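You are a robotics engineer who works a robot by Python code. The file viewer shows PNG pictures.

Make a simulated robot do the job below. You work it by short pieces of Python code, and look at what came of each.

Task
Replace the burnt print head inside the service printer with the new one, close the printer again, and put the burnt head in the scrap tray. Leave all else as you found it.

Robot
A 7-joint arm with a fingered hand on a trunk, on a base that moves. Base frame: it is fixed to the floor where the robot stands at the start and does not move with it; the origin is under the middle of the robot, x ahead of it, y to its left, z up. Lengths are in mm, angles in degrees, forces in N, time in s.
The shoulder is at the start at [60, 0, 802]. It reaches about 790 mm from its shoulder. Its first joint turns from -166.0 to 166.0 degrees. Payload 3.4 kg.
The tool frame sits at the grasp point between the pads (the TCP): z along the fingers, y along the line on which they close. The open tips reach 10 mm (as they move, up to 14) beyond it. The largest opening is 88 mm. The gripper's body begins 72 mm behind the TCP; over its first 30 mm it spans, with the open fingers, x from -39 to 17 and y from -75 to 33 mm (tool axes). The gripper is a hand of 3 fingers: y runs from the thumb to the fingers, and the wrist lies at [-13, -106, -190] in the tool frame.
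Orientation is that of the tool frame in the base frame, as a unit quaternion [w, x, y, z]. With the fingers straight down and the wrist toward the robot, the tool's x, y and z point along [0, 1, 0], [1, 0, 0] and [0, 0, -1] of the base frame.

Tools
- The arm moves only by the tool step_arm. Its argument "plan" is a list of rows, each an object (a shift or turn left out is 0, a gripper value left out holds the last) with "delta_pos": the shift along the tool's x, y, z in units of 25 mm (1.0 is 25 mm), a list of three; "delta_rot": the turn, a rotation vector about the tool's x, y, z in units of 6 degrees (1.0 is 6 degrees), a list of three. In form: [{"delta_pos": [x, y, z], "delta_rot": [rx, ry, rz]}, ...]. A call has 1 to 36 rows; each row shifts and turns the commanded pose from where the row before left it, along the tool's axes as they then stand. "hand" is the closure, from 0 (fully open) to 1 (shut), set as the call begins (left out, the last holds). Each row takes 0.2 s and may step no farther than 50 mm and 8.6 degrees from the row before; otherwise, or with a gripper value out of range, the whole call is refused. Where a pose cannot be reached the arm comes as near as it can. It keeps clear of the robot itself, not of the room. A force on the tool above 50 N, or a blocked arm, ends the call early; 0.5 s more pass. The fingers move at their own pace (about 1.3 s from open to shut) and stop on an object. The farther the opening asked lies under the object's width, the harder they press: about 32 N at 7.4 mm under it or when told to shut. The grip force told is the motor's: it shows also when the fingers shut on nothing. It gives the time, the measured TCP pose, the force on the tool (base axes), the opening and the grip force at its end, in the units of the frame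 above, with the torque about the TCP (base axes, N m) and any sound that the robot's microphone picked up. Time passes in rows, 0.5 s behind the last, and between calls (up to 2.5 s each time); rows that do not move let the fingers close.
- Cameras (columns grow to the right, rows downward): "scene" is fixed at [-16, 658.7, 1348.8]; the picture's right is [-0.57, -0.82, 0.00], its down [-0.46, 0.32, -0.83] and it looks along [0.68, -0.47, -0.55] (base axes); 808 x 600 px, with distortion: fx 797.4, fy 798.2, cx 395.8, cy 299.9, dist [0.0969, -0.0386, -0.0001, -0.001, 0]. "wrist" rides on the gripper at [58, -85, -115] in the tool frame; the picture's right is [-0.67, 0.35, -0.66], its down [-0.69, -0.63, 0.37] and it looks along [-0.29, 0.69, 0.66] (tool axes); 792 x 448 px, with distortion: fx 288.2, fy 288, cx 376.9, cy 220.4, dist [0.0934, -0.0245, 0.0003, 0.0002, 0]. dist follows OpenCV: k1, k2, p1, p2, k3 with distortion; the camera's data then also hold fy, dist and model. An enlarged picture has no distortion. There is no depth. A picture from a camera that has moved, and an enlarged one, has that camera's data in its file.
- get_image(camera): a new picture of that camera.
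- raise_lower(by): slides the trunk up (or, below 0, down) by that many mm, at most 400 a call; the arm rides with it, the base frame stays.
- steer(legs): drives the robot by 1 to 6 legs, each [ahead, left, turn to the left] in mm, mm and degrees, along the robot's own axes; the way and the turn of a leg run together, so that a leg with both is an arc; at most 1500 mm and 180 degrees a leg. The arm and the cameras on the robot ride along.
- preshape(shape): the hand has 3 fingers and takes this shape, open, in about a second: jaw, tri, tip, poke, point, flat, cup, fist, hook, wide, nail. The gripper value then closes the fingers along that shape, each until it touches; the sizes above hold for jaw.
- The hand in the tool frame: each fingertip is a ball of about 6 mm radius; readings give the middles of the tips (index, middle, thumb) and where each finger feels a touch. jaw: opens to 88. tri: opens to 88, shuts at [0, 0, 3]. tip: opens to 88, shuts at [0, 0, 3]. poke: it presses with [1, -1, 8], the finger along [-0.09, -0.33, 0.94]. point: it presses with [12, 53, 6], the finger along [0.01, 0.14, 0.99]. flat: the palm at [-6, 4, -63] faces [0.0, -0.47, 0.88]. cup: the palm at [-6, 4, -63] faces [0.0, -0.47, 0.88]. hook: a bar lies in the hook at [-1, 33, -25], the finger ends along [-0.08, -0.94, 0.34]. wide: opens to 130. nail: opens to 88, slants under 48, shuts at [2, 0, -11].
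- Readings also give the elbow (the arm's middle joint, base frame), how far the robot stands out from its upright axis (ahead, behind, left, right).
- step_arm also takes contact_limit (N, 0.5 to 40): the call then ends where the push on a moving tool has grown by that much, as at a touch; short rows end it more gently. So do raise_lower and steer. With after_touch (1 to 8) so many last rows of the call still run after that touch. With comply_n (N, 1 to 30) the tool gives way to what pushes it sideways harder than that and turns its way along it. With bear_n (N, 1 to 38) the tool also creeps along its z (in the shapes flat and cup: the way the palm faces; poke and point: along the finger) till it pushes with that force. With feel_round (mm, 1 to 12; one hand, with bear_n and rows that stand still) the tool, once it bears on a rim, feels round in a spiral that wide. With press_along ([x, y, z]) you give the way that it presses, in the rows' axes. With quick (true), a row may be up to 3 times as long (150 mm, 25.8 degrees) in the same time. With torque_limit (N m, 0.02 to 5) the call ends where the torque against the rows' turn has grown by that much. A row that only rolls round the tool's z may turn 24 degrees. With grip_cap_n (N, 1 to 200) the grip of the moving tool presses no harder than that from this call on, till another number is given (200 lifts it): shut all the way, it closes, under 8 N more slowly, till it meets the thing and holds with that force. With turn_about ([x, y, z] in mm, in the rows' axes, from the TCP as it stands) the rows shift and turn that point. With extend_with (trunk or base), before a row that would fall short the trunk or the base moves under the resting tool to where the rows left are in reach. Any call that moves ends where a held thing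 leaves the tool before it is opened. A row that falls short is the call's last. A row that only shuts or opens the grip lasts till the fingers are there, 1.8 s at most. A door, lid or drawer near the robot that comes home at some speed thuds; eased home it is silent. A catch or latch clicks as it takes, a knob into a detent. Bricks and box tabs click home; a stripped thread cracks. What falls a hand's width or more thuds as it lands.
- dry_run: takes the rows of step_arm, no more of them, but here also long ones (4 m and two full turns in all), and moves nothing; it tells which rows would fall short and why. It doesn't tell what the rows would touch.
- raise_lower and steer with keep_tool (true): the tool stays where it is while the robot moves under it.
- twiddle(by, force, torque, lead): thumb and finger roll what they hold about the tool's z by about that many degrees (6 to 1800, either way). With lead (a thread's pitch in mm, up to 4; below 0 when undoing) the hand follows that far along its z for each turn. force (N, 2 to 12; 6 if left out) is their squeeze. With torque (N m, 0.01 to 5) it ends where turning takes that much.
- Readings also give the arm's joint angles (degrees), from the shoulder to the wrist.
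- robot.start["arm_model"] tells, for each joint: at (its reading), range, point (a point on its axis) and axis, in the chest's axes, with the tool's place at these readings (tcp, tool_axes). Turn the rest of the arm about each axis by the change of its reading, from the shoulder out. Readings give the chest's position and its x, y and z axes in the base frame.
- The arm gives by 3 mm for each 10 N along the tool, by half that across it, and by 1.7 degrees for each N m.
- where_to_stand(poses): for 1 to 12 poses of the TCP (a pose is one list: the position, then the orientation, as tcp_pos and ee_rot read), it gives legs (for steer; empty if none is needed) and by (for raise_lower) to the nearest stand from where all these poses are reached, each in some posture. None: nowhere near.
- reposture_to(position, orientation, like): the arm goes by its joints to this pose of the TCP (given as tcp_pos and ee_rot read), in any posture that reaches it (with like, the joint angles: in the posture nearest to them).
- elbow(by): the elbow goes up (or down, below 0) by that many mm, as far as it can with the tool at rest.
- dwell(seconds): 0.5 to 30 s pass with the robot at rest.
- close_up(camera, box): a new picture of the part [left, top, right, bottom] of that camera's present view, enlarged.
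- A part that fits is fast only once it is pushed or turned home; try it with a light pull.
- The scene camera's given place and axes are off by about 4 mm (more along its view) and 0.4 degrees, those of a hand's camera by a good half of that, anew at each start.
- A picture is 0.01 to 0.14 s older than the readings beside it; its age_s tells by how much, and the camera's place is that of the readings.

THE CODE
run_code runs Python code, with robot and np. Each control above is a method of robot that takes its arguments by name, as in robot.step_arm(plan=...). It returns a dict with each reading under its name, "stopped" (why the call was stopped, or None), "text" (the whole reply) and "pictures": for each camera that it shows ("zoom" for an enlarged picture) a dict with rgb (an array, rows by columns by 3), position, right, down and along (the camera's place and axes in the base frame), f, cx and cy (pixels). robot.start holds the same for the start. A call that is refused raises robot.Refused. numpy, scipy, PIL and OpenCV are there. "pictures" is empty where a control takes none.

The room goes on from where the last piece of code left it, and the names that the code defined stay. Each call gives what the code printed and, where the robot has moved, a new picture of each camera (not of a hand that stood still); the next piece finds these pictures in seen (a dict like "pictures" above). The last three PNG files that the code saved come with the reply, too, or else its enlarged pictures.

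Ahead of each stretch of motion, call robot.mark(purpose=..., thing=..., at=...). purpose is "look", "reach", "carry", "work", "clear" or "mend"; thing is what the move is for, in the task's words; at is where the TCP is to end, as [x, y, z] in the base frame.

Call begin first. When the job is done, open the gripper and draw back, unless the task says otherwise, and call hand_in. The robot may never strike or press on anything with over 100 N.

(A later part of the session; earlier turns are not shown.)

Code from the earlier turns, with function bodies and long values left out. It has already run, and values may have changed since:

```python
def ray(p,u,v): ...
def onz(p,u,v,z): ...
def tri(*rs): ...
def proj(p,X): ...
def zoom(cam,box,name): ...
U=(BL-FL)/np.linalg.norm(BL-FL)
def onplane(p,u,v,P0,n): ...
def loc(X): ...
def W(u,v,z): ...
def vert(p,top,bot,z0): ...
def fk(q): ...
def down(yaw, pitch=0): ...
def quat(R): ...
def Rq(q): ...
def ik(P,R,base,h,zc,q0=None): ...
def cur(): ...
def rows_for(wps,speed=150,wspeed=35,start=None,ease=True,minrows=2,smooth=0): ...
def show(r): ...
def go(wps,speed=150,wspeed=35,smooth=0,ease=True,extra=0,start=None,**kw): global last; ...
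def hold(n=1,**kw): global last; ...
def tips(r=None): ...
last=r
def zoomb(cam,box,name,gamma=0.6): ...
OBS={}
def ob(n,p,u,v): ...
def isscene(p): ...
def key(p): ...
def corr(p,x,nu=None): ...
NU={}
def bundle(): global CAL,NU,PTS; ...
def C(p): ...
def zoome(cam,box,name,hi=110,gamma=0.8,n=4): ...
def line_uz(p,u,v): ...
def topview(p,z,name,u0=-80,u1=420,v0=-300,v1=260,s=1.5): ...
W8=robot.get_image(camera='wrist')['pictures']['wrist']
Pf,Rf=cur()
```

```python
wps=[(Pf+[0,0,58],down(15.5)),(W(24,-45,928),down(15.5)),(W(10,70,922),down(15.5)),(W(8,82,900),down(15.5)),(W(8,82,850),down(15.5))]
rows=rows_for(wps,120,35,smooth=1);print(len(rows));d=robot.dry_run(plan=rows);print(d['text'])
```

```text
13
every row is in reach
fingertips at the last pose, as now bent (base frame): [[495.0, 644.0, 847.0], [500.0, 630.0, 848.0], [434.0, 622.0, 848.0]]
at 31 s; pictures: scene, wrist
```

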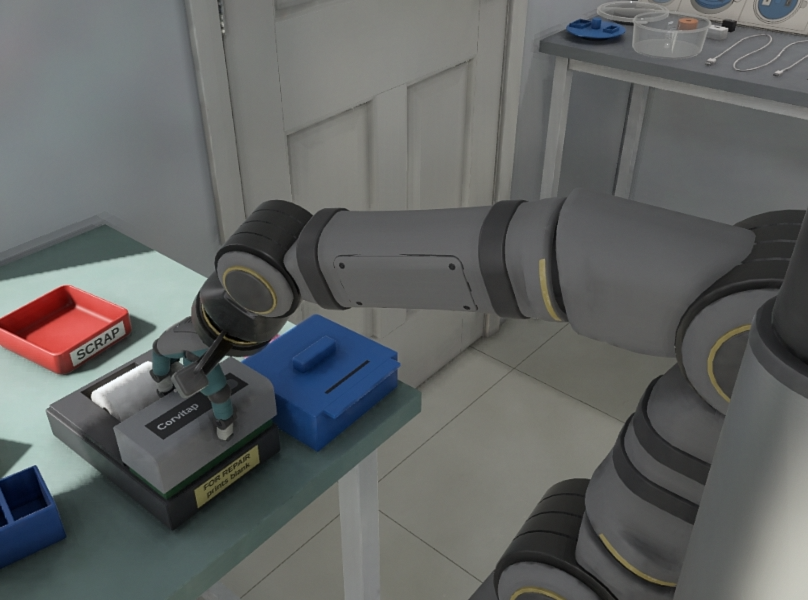

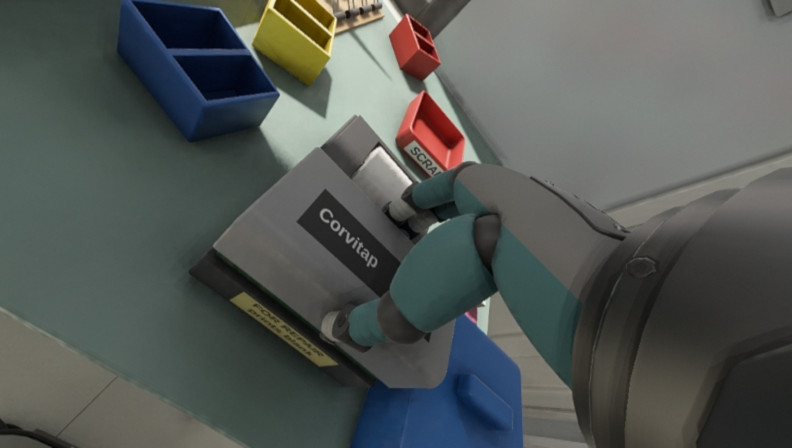

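```python
wps=[(Pf+[0,0,62],down(15.5)),(W(25,-45,930),down(15.5)),(W(10,70,922),down(15.5)),(W(8,82,900),down(15.5)),(W(8,82,850),down(15.5))]
go(wps,speed=110,smooth=1)
W11=robot.get_image(camera='wrist')['pictures']['wrist']
s11=zoom('scene',[100,380,300,530],'b.png')
```

```text
loc [  8.6  81.4 849.5] yaw 15.5 zaxis [   0.3   -0.2 -100. ]
t: 33.9
tcp_pos: [466.2, 631.0, 849.5]
ee_rot: [0.002, 0.605, 0.796, 0.0]
wrist_force: [0.2, -0.3, -0.4]
wrist_torque: [0.0, 0.03, 0.01]
gripper_width: 49.3
finger_force: 22.5
shape: jaw
fingertips: [[5.1, 32.2, 3.5], [-8.3, 32.8, 3.5], [-0.3, -31.8, 1.7]]
touch: [[4.7, 28.9, 3.3], [-8.6, 29.8, 2.8], [-0.5, -30.3, 2.4]]
joint angles: [-3.3, -11.9, 38.1, 121.0, -25.5, 42.9, 57.5]
elbow: [191.5, 345.8, 1121.1]
joints allow a turn about the tool's z of: [120.0, -190.0]
trunk travel left (down, up): [-335.0, 255.0]
robot x, y, heading: [163.1, 319.7, 15.4]
stands out: [431.0, 279.0, 299.0, 270.0]
chest position: [164.9, 318.7, 861.1]
chest axes: [[0.9637, 0.2669, 0.0006], [-0.2669, 0.9637, -0.0009], [-0.0009, 0.0007, 1.0]]
at 34 s; pictures: scene, wrist, b.png
```

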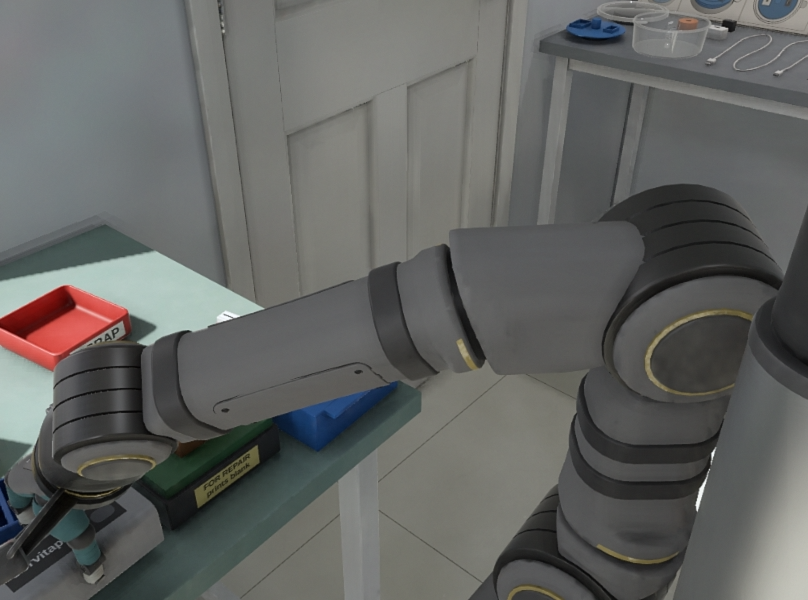

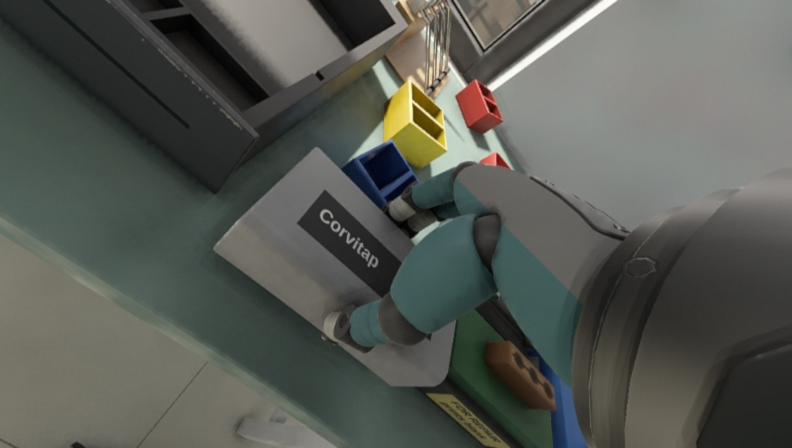

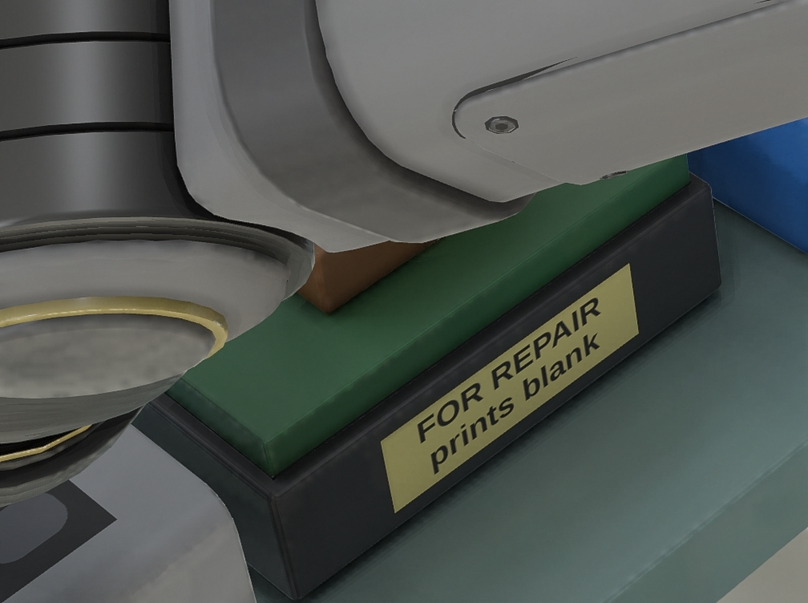

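```python
print(loc(onz(C(W11),216,192,799)),loc(onz(C(W11),385,56,799)),loc(onz(C(W11),0,22,799)))
w11=zoom('wrist',[420,310,600,448],'a.png')
c=loc(onz(C(W11),216,192,799))
if c[1]>152 or c[0]>50:
    go([(W(8.5,81.5,820),down(15.5))],speed=30,contact_limit=3,ease=False)
```

```text
[ 16.7 163.  799. ] [326.1 167.3 799. ] [ 12.8 269.4 799. ]
loc [  9.7  82.1 826.1] yaw 15.5 zaxis [  -0.3   -0.  -100. ]
t: 35.8
tcp_pos: [467.1, 631.9, 826.1]
ee_rot: [-0.001, 0.605, 0.796, -0.001]
wrist_force: [0.1, -0.3, -0.4]
wrist_torque: [-0.01, 0.01, 0.02]
gripper_width: 48.1
finger_force: 22.3
shape: jaw
fingertips: [[5.1, 32.2, 3.5], [-8.3, 32.8, 3.5], [-0.1, -33.0, 3.2]]
touch: [[4.9, 28.3, 3.6], [-8.9, 29.3, 3.2], [-0.5, -30.1, 1.5]]
joint angles: [-2.4, -9.9, 39.7, 123.7, -28.9, 39.5, 61.8]
elbow: [198.7, 349.8, 1120.6]
joints allow a turn about the tool's z of: [120.0, -210.0]
trunk travel left (down, up): [-335.0, 255.0]
robot x, y, heading: [163.1, 319.7, 15.4]
stands out: [431.0, 279.0, 299.0, 270.0]
chest position: [164.9, 318.7, 861.0]
chest axes: [[0.9637, 0.2669, 0.0007], [-0.2669, 0.9637, -0.0008], [-0.0009, 0.0006, 1.0]]
stopped in row 5: the force on the tool changed by as much as was asked; the commanded pose now lies on the row's line, as far along as the tool got
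at 36 s; pictures: scene, wrist, a.png
```

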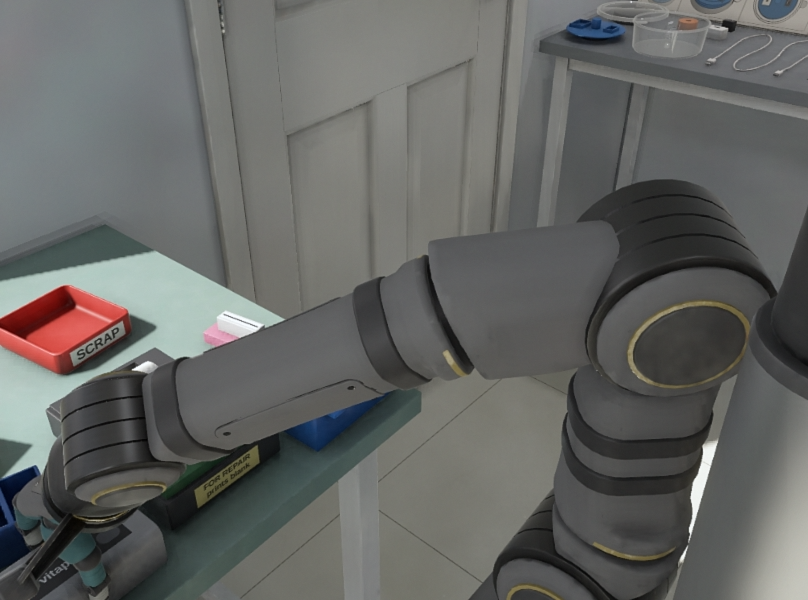

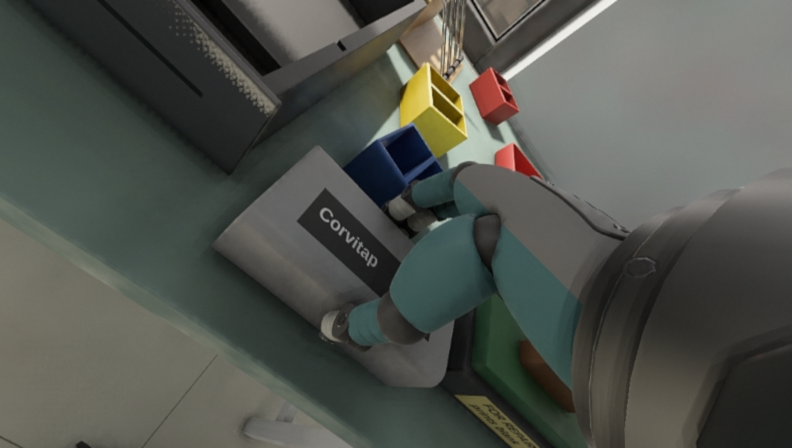

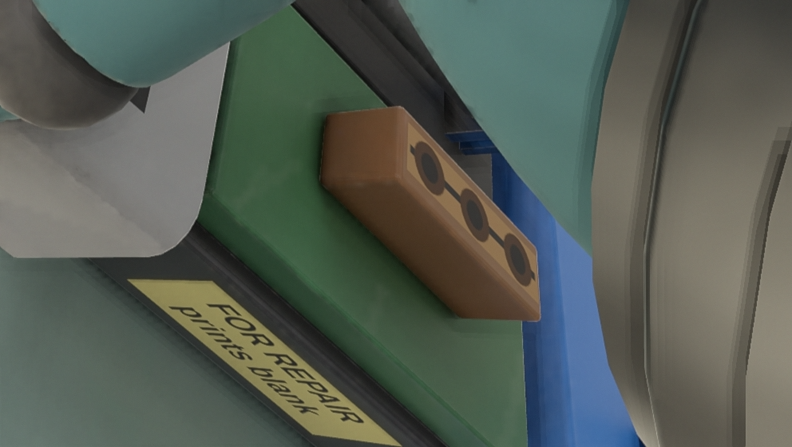

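```python
Ppark2,Rpark2=cur();Wpark2=robot.get_image(camera='wrist')['pictures']['wrist']
print(tri(ray(C(w11),322,186),ray(C(s11),328,313))[1],loc(tri(ray(C(w11),322,186),ray(C(s11),328,313))[0]))
robot.mark(purpose='clear',thing='front cover of the printer',at=list(Ppark2+[0,0,45]))
hold(1,hand=0.2)
robot.mark(purpose='reach',thing='burnt print head',at=list(W(29,-60.5,857)))
go([(Ppark2+[0,0,62],down(15.5)),(W(16,40,902),down(15.5)),(W(29,-60.5,900),down(15.5))],speed=140,smooth=1)
W12=robot.get_image(camera='wrist')['pictures']['wrist']
w12=zoom('wrist',[200,200,400,380],'a.png')
s12=zoom('scene',[120,390,290,520],'b.png')
```

```text
[0.6, 0.6] [ 19.5 -30.5 851. ]
loc [  9.7  82.1 826.2] yaw 15.5 zaxis [   0.    0. -100.]
t: 37.2
tcp_pos: [467.1, 631.9, 826.2]
ee_rot: [0.0, 0.605, 0.796, 0.0]
wrist_force: [0.4, -0.4, 0.5]
mean force: [0.07, 0.02, -0.4]
wrist_torque: [-0.03, 0.0, -0.04]
gripper_width: 70.6
finger_force: 0.1
shape: jaw
fingertips: [[5.6, 40.6, 4.8], [-8.3, 41.0, 3.9], [-0.3, -41.6, 1.6]]
joint angles: [-2.3, -9.9, 39.7, 123.7, -28.9, 39.5, 61.8]
elbow: [197.1, 350.6, 1124.1]
joints allow a turn about the tool's z of: [120.0, -210.0]
trunk travel left (down, up): [-335.0, 255.0]
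robot x, y, heading: [163.1, 319.7, 15.4]
stands out: [434.0, 279.0, 299.0, 270.0]
chest position: [164.9, 318.7, 861.1]
chest axes: [[0.9637, 0.2669, 0.0007], [-0.2669, 0.9637, -0.0009], [-0.0009, 0.0006, 1.0]]
loc [ 26.4 -60.8 900.5] yaw 15.5 zaxis [  -0.2    0.1 -100. ]
t: 39.7
tcp_pos: [521.5, 498.8, 900.5]
ee_rot: [-0.001, 0.605, 0.796, 0.0]
wrist_force: [-0.4, 0.4, -0.5]
wrist_torque: [-0.05, -0.01, 0.01]
gripper_width: 70.5
finger_force: 0.0
shape: jaw
fingertips: [[5.6, 40.6, 4.8], [-8.3, 41.0, 3.9], [-0.3, -41.6, 1.6]]
joint angles: [-6.0, -24.6, 7.6, 124.6, -7.3, 44.1, 17.6]
elbow: [151.2, 309.6, 1111.6]
joints allow a turn about the tool's z of: [120.0, -150.0]
trunk travel left (down, up): [-335.0, 255.0]
robot x, y, heading: [163.1, 319.7, 15.4]
stands out: [453.0, 279.0, 281.0, 270.0]
chest position: [164.8, 318.5, 861.1]
chest axes: [[0.9637, 0.2669, 0.0007], [-0.2669, 0.9637, -0.0006], [-0.0009, 0.0004, 1.0]]
at 40 s; pictures: scene, wrist, a.png, b.png
```

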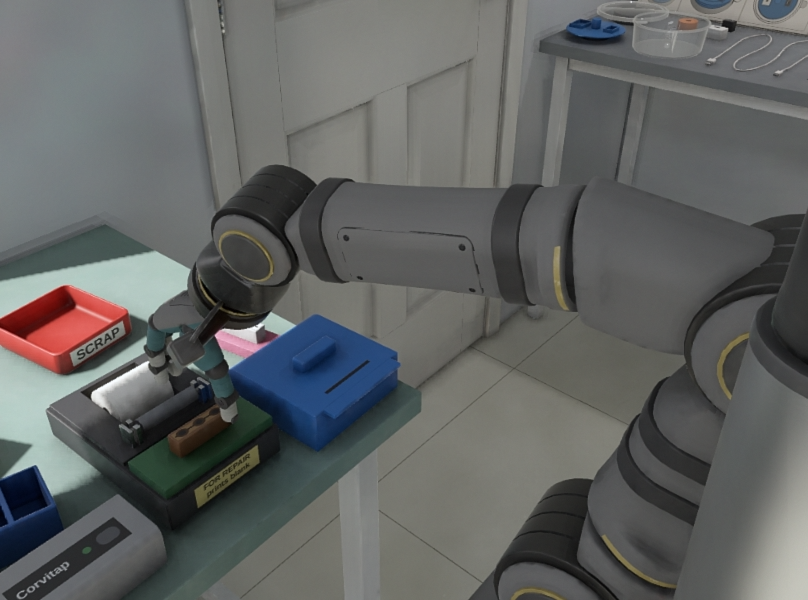

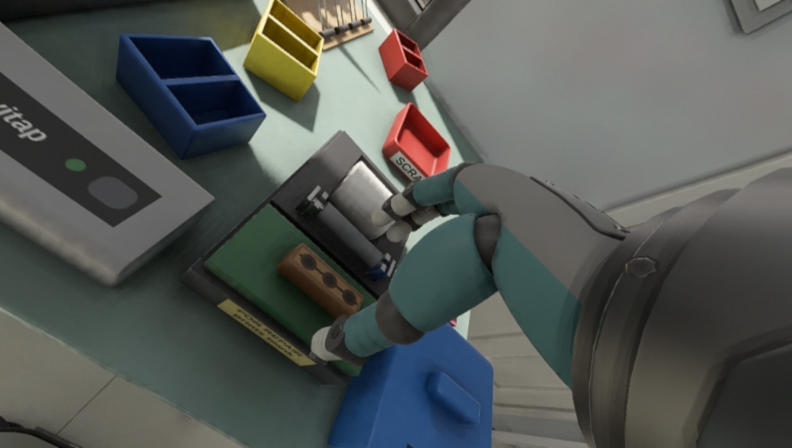

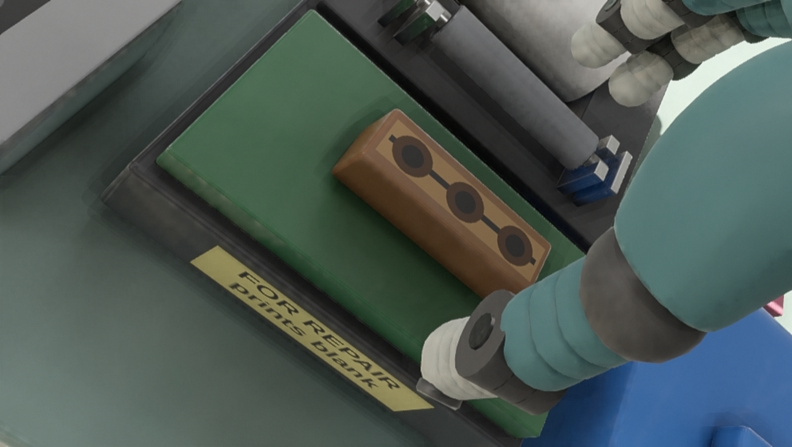

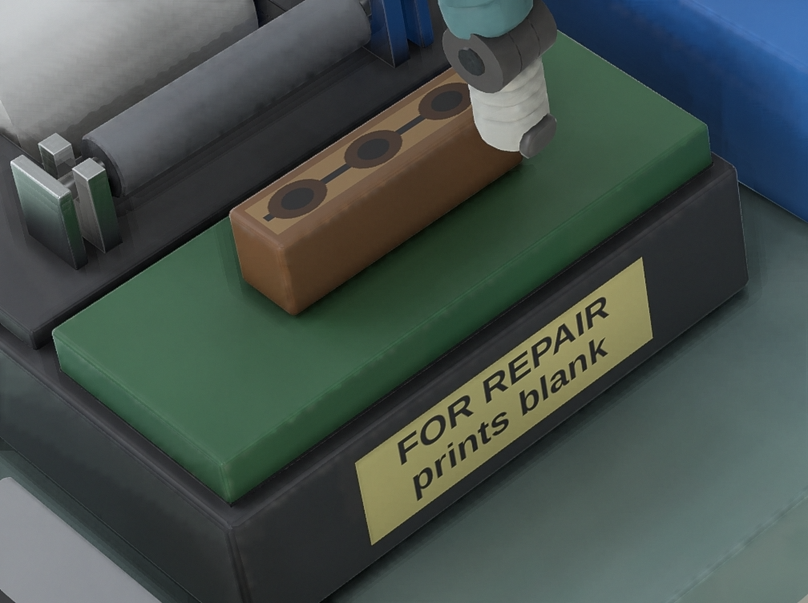

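```python
w12b=zoomb('wrist',[255,235,387,325],'a.png',0.7)
s12b=zoomb('scene',[140,390,260,480],'b.png',0.7)
```

```text
at 40 s; pictures: a.png, b.png
```

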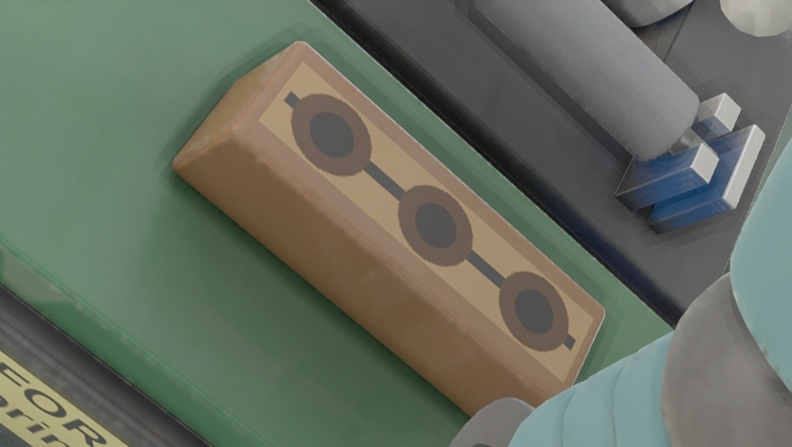

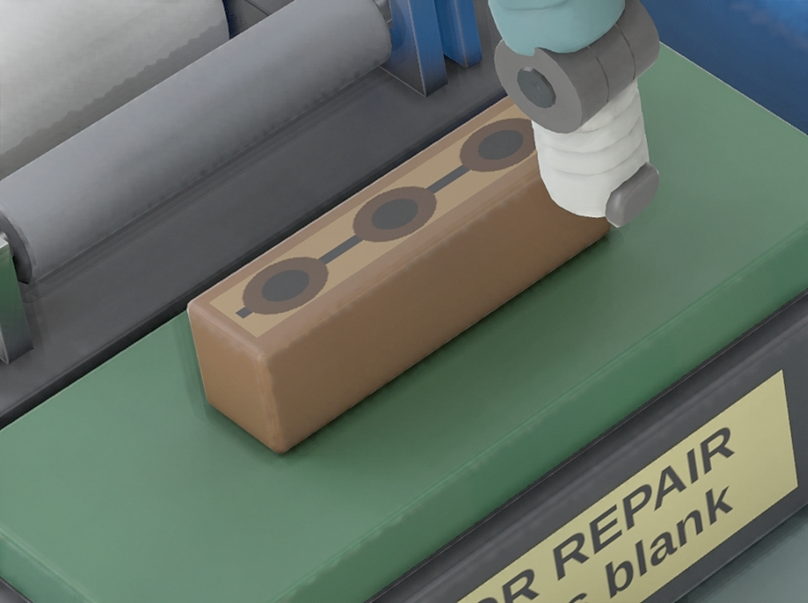

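```python
for n,a,b in [('o1',(w12b,332,135),(s12b,286,285)),('o2',(w12b,435,226),(s12b,395,214)),('o3',(w12b,533,311),(s12b,501,145)),('oL',(w12b,289,97),(s12b,240,316)),('ofl',(w12b,259,121),(s12b,254,339)),('orl',(w12b,303,61),(s12b,208,303)),('obot',(w12b,172,165),(s12b,281,455)),
  ('fr_lab_tl',(w12,190,263),(s12,355,464)),('fr_lab_tr',(w12,435,407),(s12,642,257)),('fr_lab_bl',(w12,217,245),(s12,355,464))][:7]:
    ob(n,*a);ob(n,*b)
ob('o1',w11,429,164);ob('o2',w11,474,215);ob('o3',w11,519,260);ob('oR',w11,535,280);ob('oR',w12b,573,346)
ob('fR_rl',w12b,724,93);ob('fR_rr',w12b,741,108);ob('sR_rr',w12b,765,135)
ob('ylab_tl',w12,217,245);ob('ylab_tl',s12,355,464);ob('ylab_tl',w11,127,279);ob('ylab_bl',w12,190,263);ob('ylab_bl',s12,371,545)
bundle()
```

```text
cal [-0.31, -2.22, 7.83, -0.08, -0.3, 0.03, 0.33, 1.04, -2.57, 0.01, 0.0, 0.07] rms 2.6552707118843273
slot_fl [ 72.7 -28.3 881.5] [0.4, 0.8, 0.4, 0.2]
slot_bl [ 76.5 -28.3 881.7] [1.5, 1.4, 0.8, 1.1]
slot_fr [ 72.5 -92.4 881.6] [0.2, 0.1, 0.3]
slot_br [ 76.2 -92.1 881.7] [0.4, 1.7, 0.4]
lab_bl [ 39.4 -15.4 875.8] [0.0, 0.0]
lab_fl [ 13.8 -15.4 875.6] [0.1, 0.1]
lab_br [  39.4 -105.2  875.4] [0.7, 3.7, 0.3]
led [ 26.4 -74.3 875.5] [0.7, 1.1, 1.0]
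head_line_b [ 185.2 -210.3  830.6] [0.3, 0.4, 0.3]
scrap_tr [ 271.7 -137.3  822.2] [0.1, 0.4]
scrap_tl [258.3 -66.  825.6] [0.2, 0.5]
tc [ -47.3 -278.   797.4] [0.2, 0.4]
head_line_f [ 135.3 -217.5  831.8] [0.3, 0.3]
lab_fr [  13.5 -105.4  875.6] [0.1, 0.1]
fL_rl [ 86.8 -23.4 859.1] [0.1, 0.1]
fL_rr [ 86.9 -27.3 858.7] [0.1, 0.2]
fL_fr [ 81.9 -27.3 858.7] [0.5, 0.9]
sL_rl [ 86.8 -17.  858.8] [0.2, 0.3]
sL_rr [ 86.8 -19.6 858.6] [0.1, 0.1]
fR_rl [ 86.8 -93.6 858.9] [0.1, 0.7, 1.1]
fR_rr [ 86.8 -97.5 859. ] [0.3, 0.2, 0.4]
fR_fr [ 81.9 -97.7 858.7] [0.1, 0.1]
fR_fl [ 81.9 -93.7 858.5] [0.3, 0.5]
sR_rr [  86.7 -103.9  858.6] [0.2, 0.6, 0.5]
well_rr [176.1 -90.7 839.6] [0.9, 0.4]
deck_rr [ 182.8 -119.5  838.2] [0.3, 0.2]
o1 [ 30.3 -42.5 865. ] [0.3, 1.2, 3.4]
o2 [ 29.9 -59.9 865.2] [0.4, 0.9, 0.6]
o3 [ 29.6 -77.3 865.6] [1.0, 1.8, 1.4]
oL [ 31.1 -35.7 863.8] [0.3, 0.3]
ofl [ 26.2 -34.4 863.6] [1.7, 1.9]
orl [ 35.9 -34.3 864.1] [0.2, 0.2]
obot [ 23.5 -32.9 845.9] [1.0, 1.1]
oR [ 29.6 -84.7 865.6] [1.2, 0.7]
ylab_tl [ -0.4 -25.3 828.2] [0.9, 3.3, 73.2]
ylab_bl [ -0.7 -25.2 807.7] [0.9, 0.6]
at 40 s; pictures: none, as the robot has not moved
```

```python
OBS['ylab_tl']=OBS['ylab_tl'][:2];ob('ylab_bl',w11,127,279)
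import io,contextlib
def bundle_q(pre=()):
    f=io.StringIO()
    with contextlib.redirect_stdout(f): bundle()
    for l in f.getvalue().splitlines():
        if l.startswith('cal') or l.startswith(tuple(pre)): print(l)
bundle_q(('o','y','head'))
print({k:np.round(v,2).tolist() for k,v in NU.items()})
for z in (864,):
    for uv in [(332,135),(435,226),(533,311)]: print(loc(onz(C(w12b),*uv,z)))
    for uv in [(286,285),(395,214),(501,145)]: print(loc(onz(C(s12b),*uv,z)))
for uv in [(51,331),(226,466),(709,122)]: print('board',loc(onz(C(s12),*uv,846)))
```

```text
cal [-0.7, -1.1, 9.92, -0.03, -0.32, 0.11, 0.24, 0.88, -2.34, 0.02, 0.0, 0.08] rms 0.38027469634950384
head_line_b [ 185.2 -210.   830.8] [0.3, 0.3, 0.3]
head_line_f [ 135.4 -217.1  832. ] [0.2, 0.2]
o1 [ 31.  -42.6 864.4] [0.6, 0.6, 2.5]
o2 [ 30.6 -60.2 864.6] [0.1, 0.1, 0.4]
o3 [ 30.3 -77.6 865. ] [0.7, 0.9, 0.5]
oL [ 31.4 -35.7 863.8] [0.2, 0.3]
ofl [ 26.5 -34.4 863.6] [1.7, 1.9]
orl [ 36.2 -34.3 864.1] [0.1, 0.1]
obot [ 23.8 -32.8 846. ] [1.0, 1.0]
oR [ 30.4 -85.1 864.8] [1.8, 0.9]
ylab_tl [ -0.3 -25.1 829.6] [0.4, 0.3]
ylab_bl [ -0.8 -25.  808.6] [1.1, 1.4, 0.7]
{(np.float64(366.7), np.float64(663.4), np.float64(965.4)): [-0.58, -0.09, 0.23, 0.06, -0.16, 0.02], (np.float64(371.5), np.float64(91.4), np.float64(1120.9)): [-0.02, 0.04, -0.01, -0.01, -0.01, -0.01], (np.float64(423.8), np.float64(532.1), np.float64(1016.0)): [0.22, 0.16, -0.27, -0.06, 0.06, 0.03], (np.float64(470.0), np.float64(395.6), np.float64(995.2)): [0.23, -0.67, -0.01, 0.05, 0.02, 0.05], (np.float64(498.8), np.float64(505.4), np.float64(1179.7)): [0.13, -0.12, -0.02, 0.05, 0.03, -0.01], (np.float64(513.1), np.float64(556.1), np.float64(1031.5)): [0.05, 0.07, -0.01, -0.02, 0.03, -0.02], (np.float64(562.0), np.float64(530.9), np.float64(1039.9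)): [-0.17, 0.75, 0.02, -0.06, -0.03, -0.04]}
[ 31.2 -42.7 864. ]
[ 31.  -60.4 864. ]
[ 31. -78. 864.]
[ 31.3 -42.9 864. ]
[ 31.2 -60.5 864. ]
[ 31.1 -78.1 864. ]
board [ 55.5  -1.6 846. ]
board [  2.9  -1.9 846. ]
board [   4.  -119.1  846. ]
at 40 s; pictures: none, as the robot has not moved
```

```python
go([(W(31,-60.4,880),down(15.5)),(W(31,-60.4,859),down(15.5))],speed=45,hand=0.62)
hold(6,hand=1.0,grip_cap_n=20)
w13=zoomb('wrist',[290,210,422,330],'a.png',0.7)
s13=zoomb('scene',[140,390,260,480],'b.png',0.7)
```

```text
loc [ 30.7 -61.5 858.6] yaw 15.5 zaxis [   0.    0. -100.]
t: 41.7
tcp_pos: [525.9, 499.3, 858.6]
ee_rot: [0.0, 0.605, 0.796, 0.0]
wrist_force: [-0.2, 0.0, -0.1]
wrist_torque: [-0.01, -0.02, -0.01]
gripper_width: 33.0
finger_force: 0.0
shape: jaw
fingertips: [[4.8, 22.1, 3.6], [-9.3, 23.4, 2.7], [0.2, -23.1, 2.7]]
joint angles: [-5.0, -22.2, 8.8, 130.5, -8.7, 35.9, 19.7]
elbow: [158.7, 317.2, 1114.3]
joints allow a turn about the tool's z of: [140.0, -180.0]
trunk travel left (down, up): [-335.0, 255.0]
robot x, y, heading: [163.1, 319.7, 15.4]
stands out: [449.0, 279.0, 281.0, 270.0]
chest position: [164.9, 318.5, 861.1]
chest axes: [[0.9637, 0.2669, 0.0007], [-0.2669, 0.9637, -0.0006], [-0.0009, 0.0004, 1.0]]
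loc [ 31.1 -61.3 858.8] yaw 15.3 zaxis [   0.    0. -100.]
t: 44.7
tcp_pos: [526.2, 499.5, 858.8]
ee_rot: [0.0, 0.607, 0.795, 0.0]
wrist_force: [1.3, -1.8, -0.4]
mean force: [1.42, -1.33, 0.31]
wrist_torque: [0.04, -0.02, -0.05]
gripper_width: 8.7
finger_force: 19.7
shape: jaw
fingertips: [[9.1, 8.1, 3.3], [-9.2, 8.9, 3.0], [1.1, -13.7, 2.0]]
touch: [[9.1, 5.2, 3.8], [-9.2, 5.8, 2.1], [0.7, -11.1, 2.3]]
joint angles: [-4.9, -22.2, 9.0, 130.5, -8.9, 35.9, 20.1]
elbow: [158.7, 317.2, 1114.3]
joints allow a turn about the tool's z of: [140.0, -180.0]
trunk travel left (down, up): [-335.0, 255.0]
robot x, y, heading: [163.1, 319.7, 15.4]
stands out: [439.0, 279.0, 281.0, 270.0]
chest position: [165.0, 318.5, 861.1]
chest axes: [[0.9637, 0.267, 0.0005], [-0.267, 0.9637, -0.0005], [-0.0006, 0.0003, 1.0]]
at 45 s; pictures: scene, wrist, a.png, b.png
```

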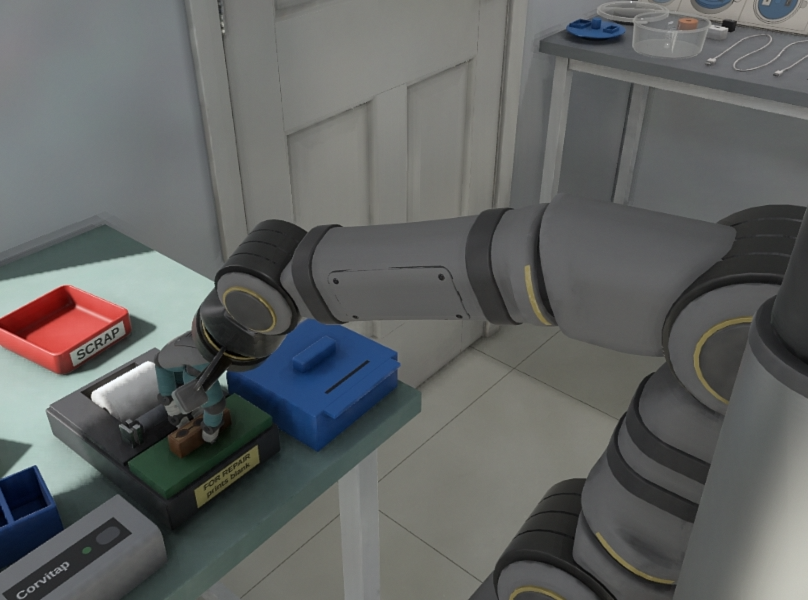

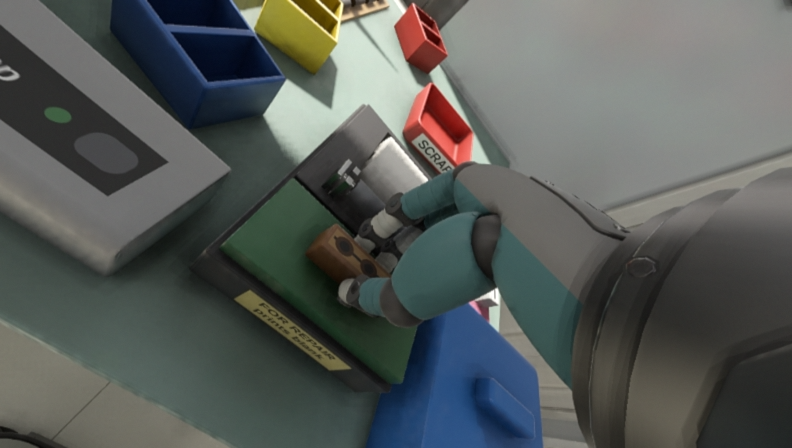

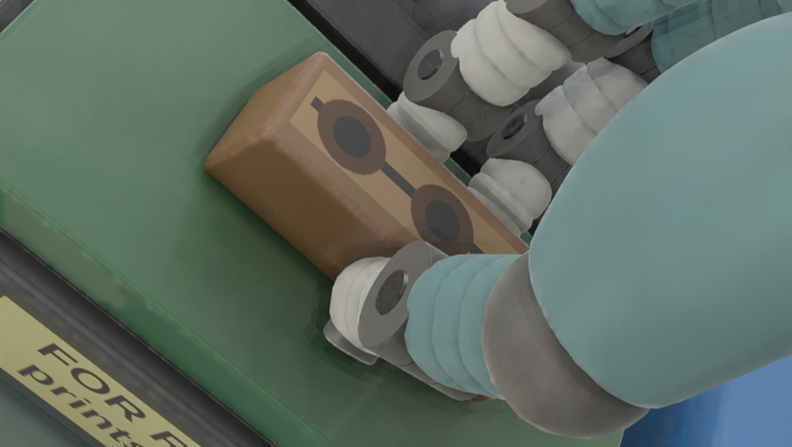

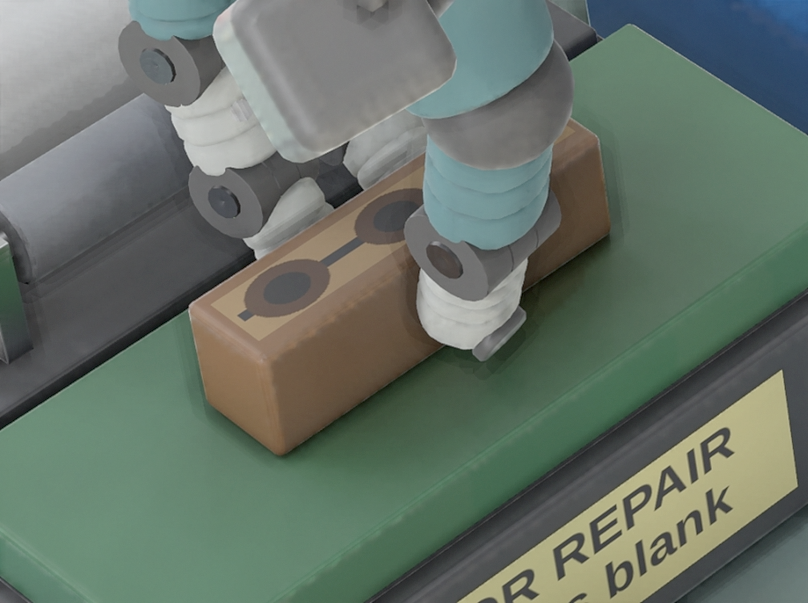

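```python
Po,Ro=cur();tips_o=np.array(last['fingertips']);Wo=robot.get_image(camera='wrist')['pictures']['wrist']
robot.mark(purpose='carry',thing='burnt print head',at=list(W(314,-94,820)))
go([(Po+[0,0,30],down(15.4))],speed=25,contact_limit=14)
w14=zoomb('wrist',[255,210,415,340],'a.png',0.7)
s14=zoomb('scene',[140,380,260,470],'b.png',0.7)
```

```text
loc [ 31.4 -61.2 889.4] yaw 15.5 zaxis [  -0.4   -0.2 -100. ]
t: 46.7
tcp_pos: [526.5, 499.7, 889.4]
ee_rot: [-0.001, 0.605, 0.796, -0.002]
wrist_force: [-0.6, 0.2, -0.3]
wrist_torque: [0.01, 0.0, -0.04]
gripper_width: 8.7
finger_force: 19.9
shape: jaw
fingertips: [[6.0, 8.1, 2.9], [-8.8, 7.6, 3.3], [2.3, -15.1, 2.0]]
touch: [[8.1, 5.0, 3.7], [-9.1, 3.7, 2.4], [0.3, -10.8, 1.8]]
joint angles: [-5.6, -23.3, 7.9, 125.8, -7.7, 41.6, 18.0]
elbow: [155.9, 313.3, 1112.2]
joints allow a turn about the tool's z of: [130.0, -150.0]
trunk travel left (down, up): [-335.0, 255.0]
robot x, y, heading: [163.1, 319.7, 15.4]
stands out: [439.0, 279.0, 281.0, 270.0]
chest position: [164.8, 318.5, 861.1]
chest axes: [[0.9637, 0.2669, 0.0007], [-0.2669, 0.9637, -0.0006], [-0.0009, 0.0004, 1.0]]
heard: pop
at 47 s; pictures: scene, wrist, a.png, b.png
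```

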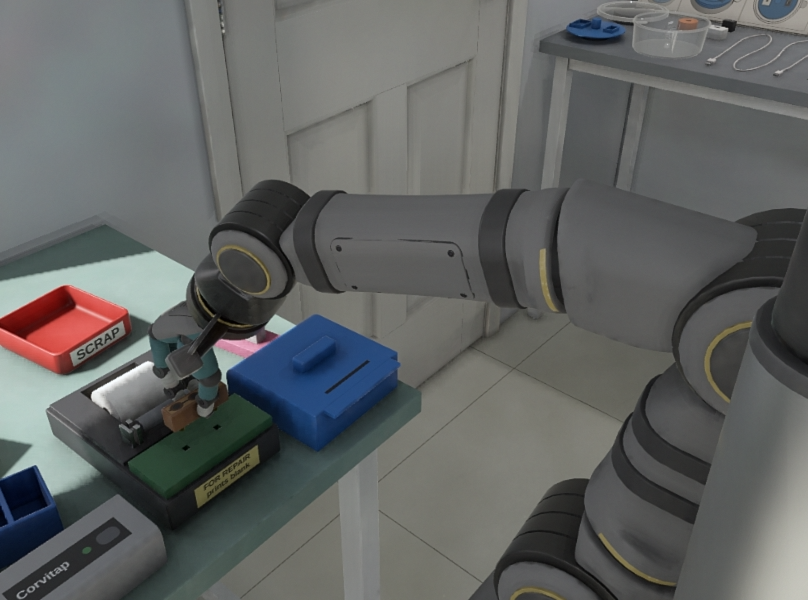

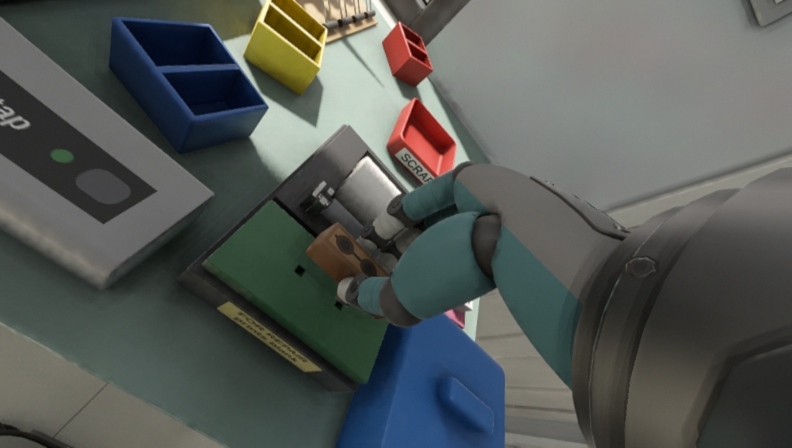

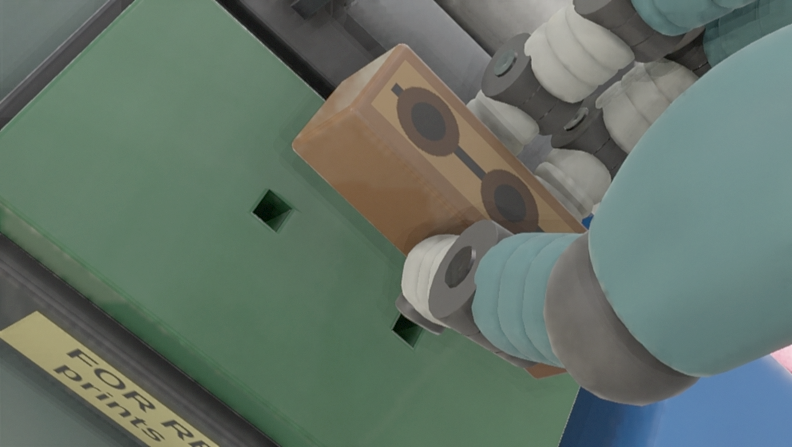

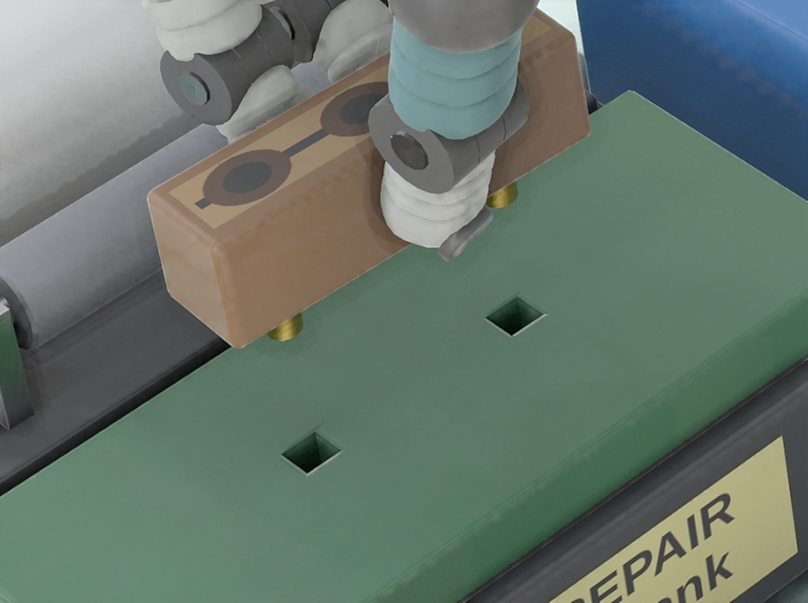

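```python
for n,a,b in [('hL_rl',(w14,270,188),(s14,281,456)),('hL_rr',(w14,293,208),(s14,316,430)),('hL_fr',(w14,275,232),(s14,342,450)),('hL_fl',(w14,251,212),(s14,307,476)),('hR_fr',(w14,413,348),(s14,546,314)),('hR_fl',(w14,390,329),(s14,511,337))]:
    ob(n,*a);ob(n,*b)
ob('ylab_tl',w14,37,311)
bundle_q(('h',))
for uv in [(281,456),(316,430),(342,450),(307,476),(486,318),(518,295),(546,314),(511,337)]: print(loc(onz(C(s14),*uv,846)))
X1=tri(ray(C(w14),428,120),ray(C(s14),247,177));print('o1',loc(X1[0]),X1[1])
print('oL',loc(tri(ray(C(w14),395,87),ray(C(s14),199,206))[0]))
print('bot',loc(tri(ray(C(w14),292,148),ray(C(s14),238,349))[0]))
uu=loc(X1[0])[0]
for uv in [(286,330),(502,198),(269,331),(302,322)]: print('pin',loc(onplane(C(s14),*uv,W(uu,0,0),U)))
```

```text
cal [-0.69, -1.11, 9.73, -0.03, -0.31, 0.1, 0.27, 0.91, -2.42, 0.02, 0.01, 0.08] rms 0.3607936107542492
head_line_b [ 185.2 -210.1  830.8] [0.3, 0.3, 0.3]
head_line_f [ 135.3 -217.2  832. ] [0.2, 0.2]
hL_rl [ 34.2 -40.7 845.2] [0.3, 0.2]
hL_rr [ 33.4 -46.  846.4] [0.5, 0.3]
hL_fr [ 27.5 -45.7 846.7] [0.3, 0.2]
hL_fl [ 28.  -40.3 845.8] [0.1, 0.1]
hR_fr [ 27.9 -80.3 845.9] [0.0, 0.0]
hR_fl [ 27.7 -74.2 846.2] [0.2, 0.1]
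[ 33.4 -40.3 846. ]
[ 33.8 -46.2 846. ]
[ 28.2 -46.1 846. ]
[ 27.8 -40.1 846. ]
[ 33.5 -74.5 846. ]
[ 33.7 -80.2 846. ]
[ 27.9 -80.2 846. ]
[ 28.  -74.2 846. ]
o1 [ 31.7 -42.5 893.8] [0.1, 0.1]
oL [ 32.6 -35.7 893. ]
bot [ 24.5 -32.5 875.9]
pin [ 31.7 -43.6 866.9]
pin [ 31.7 -79.  865.5]
pin [ 31.7 -41.2 868.5]
pin [ 31.7 -46.1 866.5]
at 47 s; pictures: none, as the robot has not moved
```

```python
wps=[(W(60,-64,908),down(15.5)),(W(270,-90,905),down(15.5)),(W(312,-95,885),down(15.5)),(W(312,-95,840),down(15.5))]
print(robot.dry_run(plan=rows_for(wps,150,35,smooth=1))['text'])
go(wps,speed=150,smooth=1)
s15=zoomb('scene',[0,270,150,385],'b.png',0.8)
s15h=zoomb('scene',[140,400,260,490],'c.png',0.7)
w15=zoomb('wrist',[230,150,470,380],'a.png',0.8)
```

```text
every row is in reach
fingertips at the last pose, as now bent (base frame): [[812.0, 552.0, 838.0], [817.0, 536.0, 838.0], [792.0, 541.0, 839.0]]
loc [313.7 -94.8 840.2] yaw 15.5 zaxis [   0.6    0.1 -100. ]
t: 50.0
tcp_pos: [807.4, 543.2, 840.2]
ee_rot: [0.002, 0.605, 0.796, 0.002]
wrist_force: [0.8, -0.4, 0.4]
wrist_torque: [0.02, -0.02, -0.01]
gripper_width: 8.5
finger_force: 20.0
shape: jaw
fingertips: [[6.0, 8.1, 2.9], [-8.8, 7.6, 3.3], [1.6, -13.7, 2.4]]
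touch: [[7.3, 4.9, 2.9], [-9.2, 4.1, 3.2], [2.6, -10.6, 2.1]]
joint angles: [-1.6, 41.9, 4.1, 54.9, -7.0, 46.1, 6.8]
elbow: [414.0, 392.7, 1032.7]
joints allow a turn about the tool's z of: [40.0, -40.0]
trunk travel left (down, up): [-335.0, 255.0]
robot x, y, heading: [163.1, 319.7, 15.4]
stands out: [720.0, 278.0, 281.0, 270.0]
chest position: [165.5, 318.7, 861.1]
chest axes: [[0.9637, 0.2669, -0.0001], [-0.2669, 0.9637, -0.0006], [0.0, 0.0006, 1.0]]
at 50 s; pictures: scene, wrist, b.png, c.png, a.png
```

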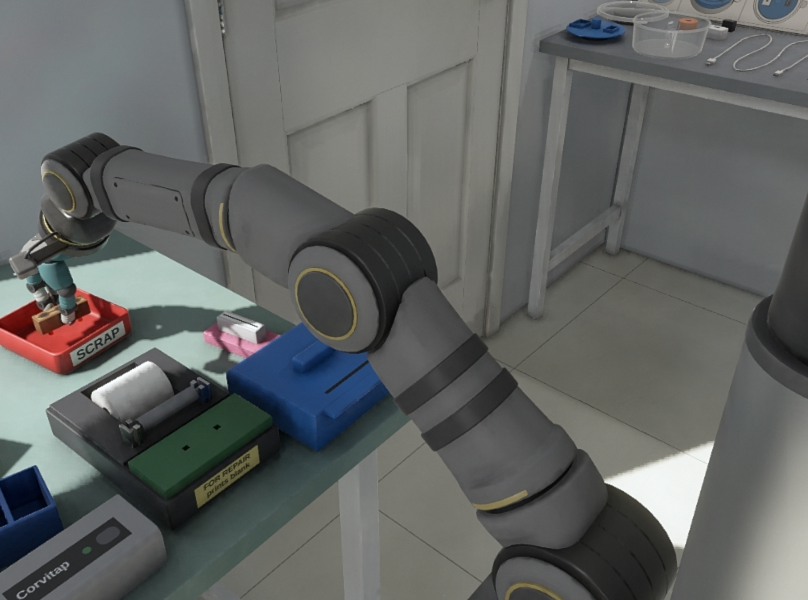

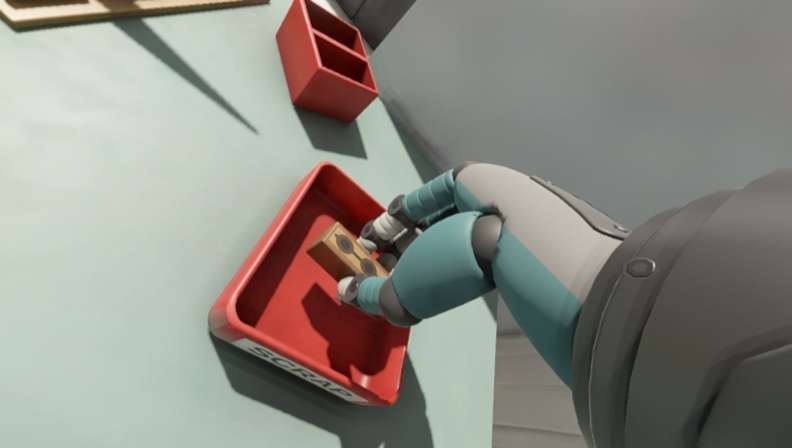

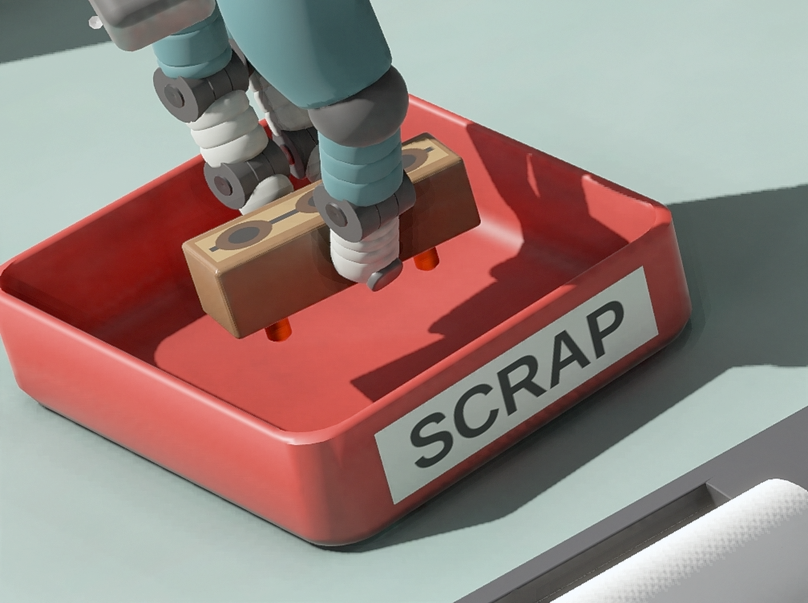

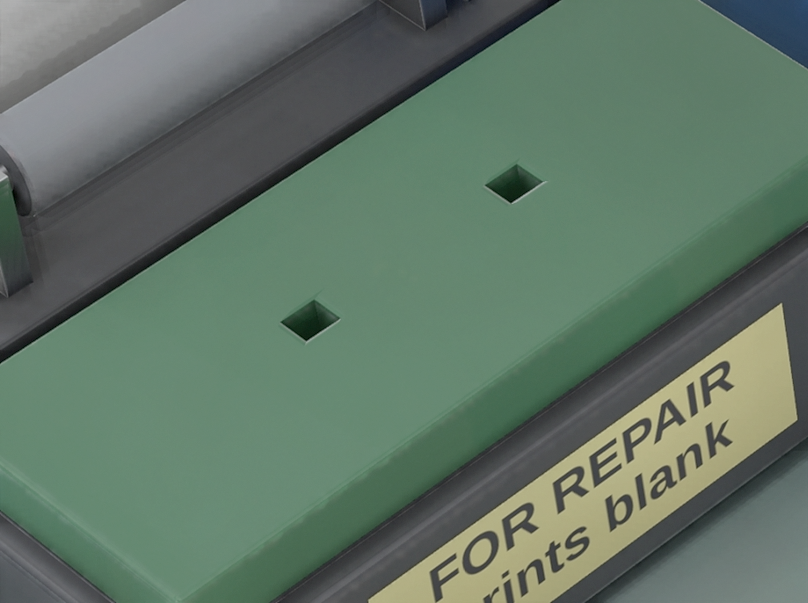

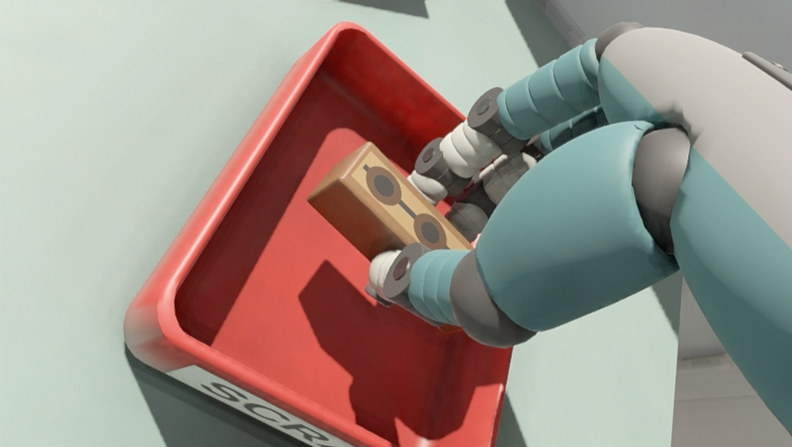

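```python
go([(W(313.5,-95,812),down(15.5))],speed=25,contact_limit=2.5,ease=False)
print(last['stopped'])
if last['stopped'] or cur()[0][2]<824:
    robot.mark(purpose='clear',thing='burnt print head',at=list(cur()[0]+[0,0,45]))
    hold(2,hand=0.58)
s16=zoomb('scene',[0,270,150,385],'b.png',0.8)
```

```text
loc [312.4 -94.4 826.2] yaw 15.5 zaxis [   0.6    0.1 -100. ]
t: 51.7
tcp_pos: [806.1, 543.3, 826.2]
ee_rot: [0.002, 0.605, 0.796, 0.002]
wrist_force: [1.4, -0.7, 0.4]
wrist_torque: [-0.02, 0.02, 0.01]
gripper_width: 9.1
finger_force: 19.6
shape: jaw
fingertips: [[11.4, 5.4, 1.9], [-8.5, 10.7, 3.0], [0.2, -15.1, 2.4]]
touch: [[10.6, 2.8, 2.1], [-9.8, 5.6, 2.7], [-0.2, -11.3, 1.5]]
joint angles: [-1.6, 42.1, 3.9, 57.5, -7.0, 43.4, 7.0]
elbow: [414.0, 392.7, 1032.7]
joints allow a turn about the tool's z of: [50.0, -40.0]
trunk travel left (down, up): [-335.0, 255.0]
robot x, y, heading: [163.1, 319.7, 15.4]
stands out: [721.0, 278.0, 281.0, 270.0]
chest position: [165.5, 318.7, 861.1]
chest axes: [[0.9637, 0.2668, -0.0001], [-0.2668, 0.9637, -0.0006], [-0.0001, 0.0006, 1.0]]
stopped in row 6: the force on the tool changed by as much as was asked; the commanded pose now lies on the row's line, as far along as the tool got
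stopped in row 6: the force on the tool changed by as much as was asked; the commanded pose now lies on the row's line, as far along as the tool got
loc [312.5 -94.3 826.5] yaw 15.5 zaxis [   0.6    0.1 -100. ]
t: 53.2
tcp_pos: [806.1, 543.4, 826.5]
ee_rot: [0.002, 0.605, 0.796, 0.002]
wrist_force: [-0.6, -0.1, -0.2]
mean force: [-0.01, -0.07, -0.07]
wrist_torque: [0.04, -0.02, -0.01]
gripper_width: 37.2
finger_force: 0.1
shape: jaw
fingertips: [[5.2, 23.8, 3.9], [-9.3, 24.6, 2.6], [0.2, -26.0, 1.5]]
joint angles: [-1.6, 42.0, 3.9, 57.5, -7.0, 43.5, 7.0]
elbow: [414.0, 392.7, 1032.7]
joints allow a turn about the tool's z of: [50.0, -40.0]
trunk travel left (down, up): [-335.0, 255.0]
robot x, y, heading: [163.1, 319.7, 15.4]
stands out: [731.0, 278.0, 281.0, 270.0]
chest position: [165.5, 318.7, 861.1]
chest axes: [[0.9637, 0.2669, -0.0001], [-0.2669, 0.9637, -0.0006], [-0.0001, 0.0006, 1.0]]
at 53 s; pictures: scene, wrist, b.png
```

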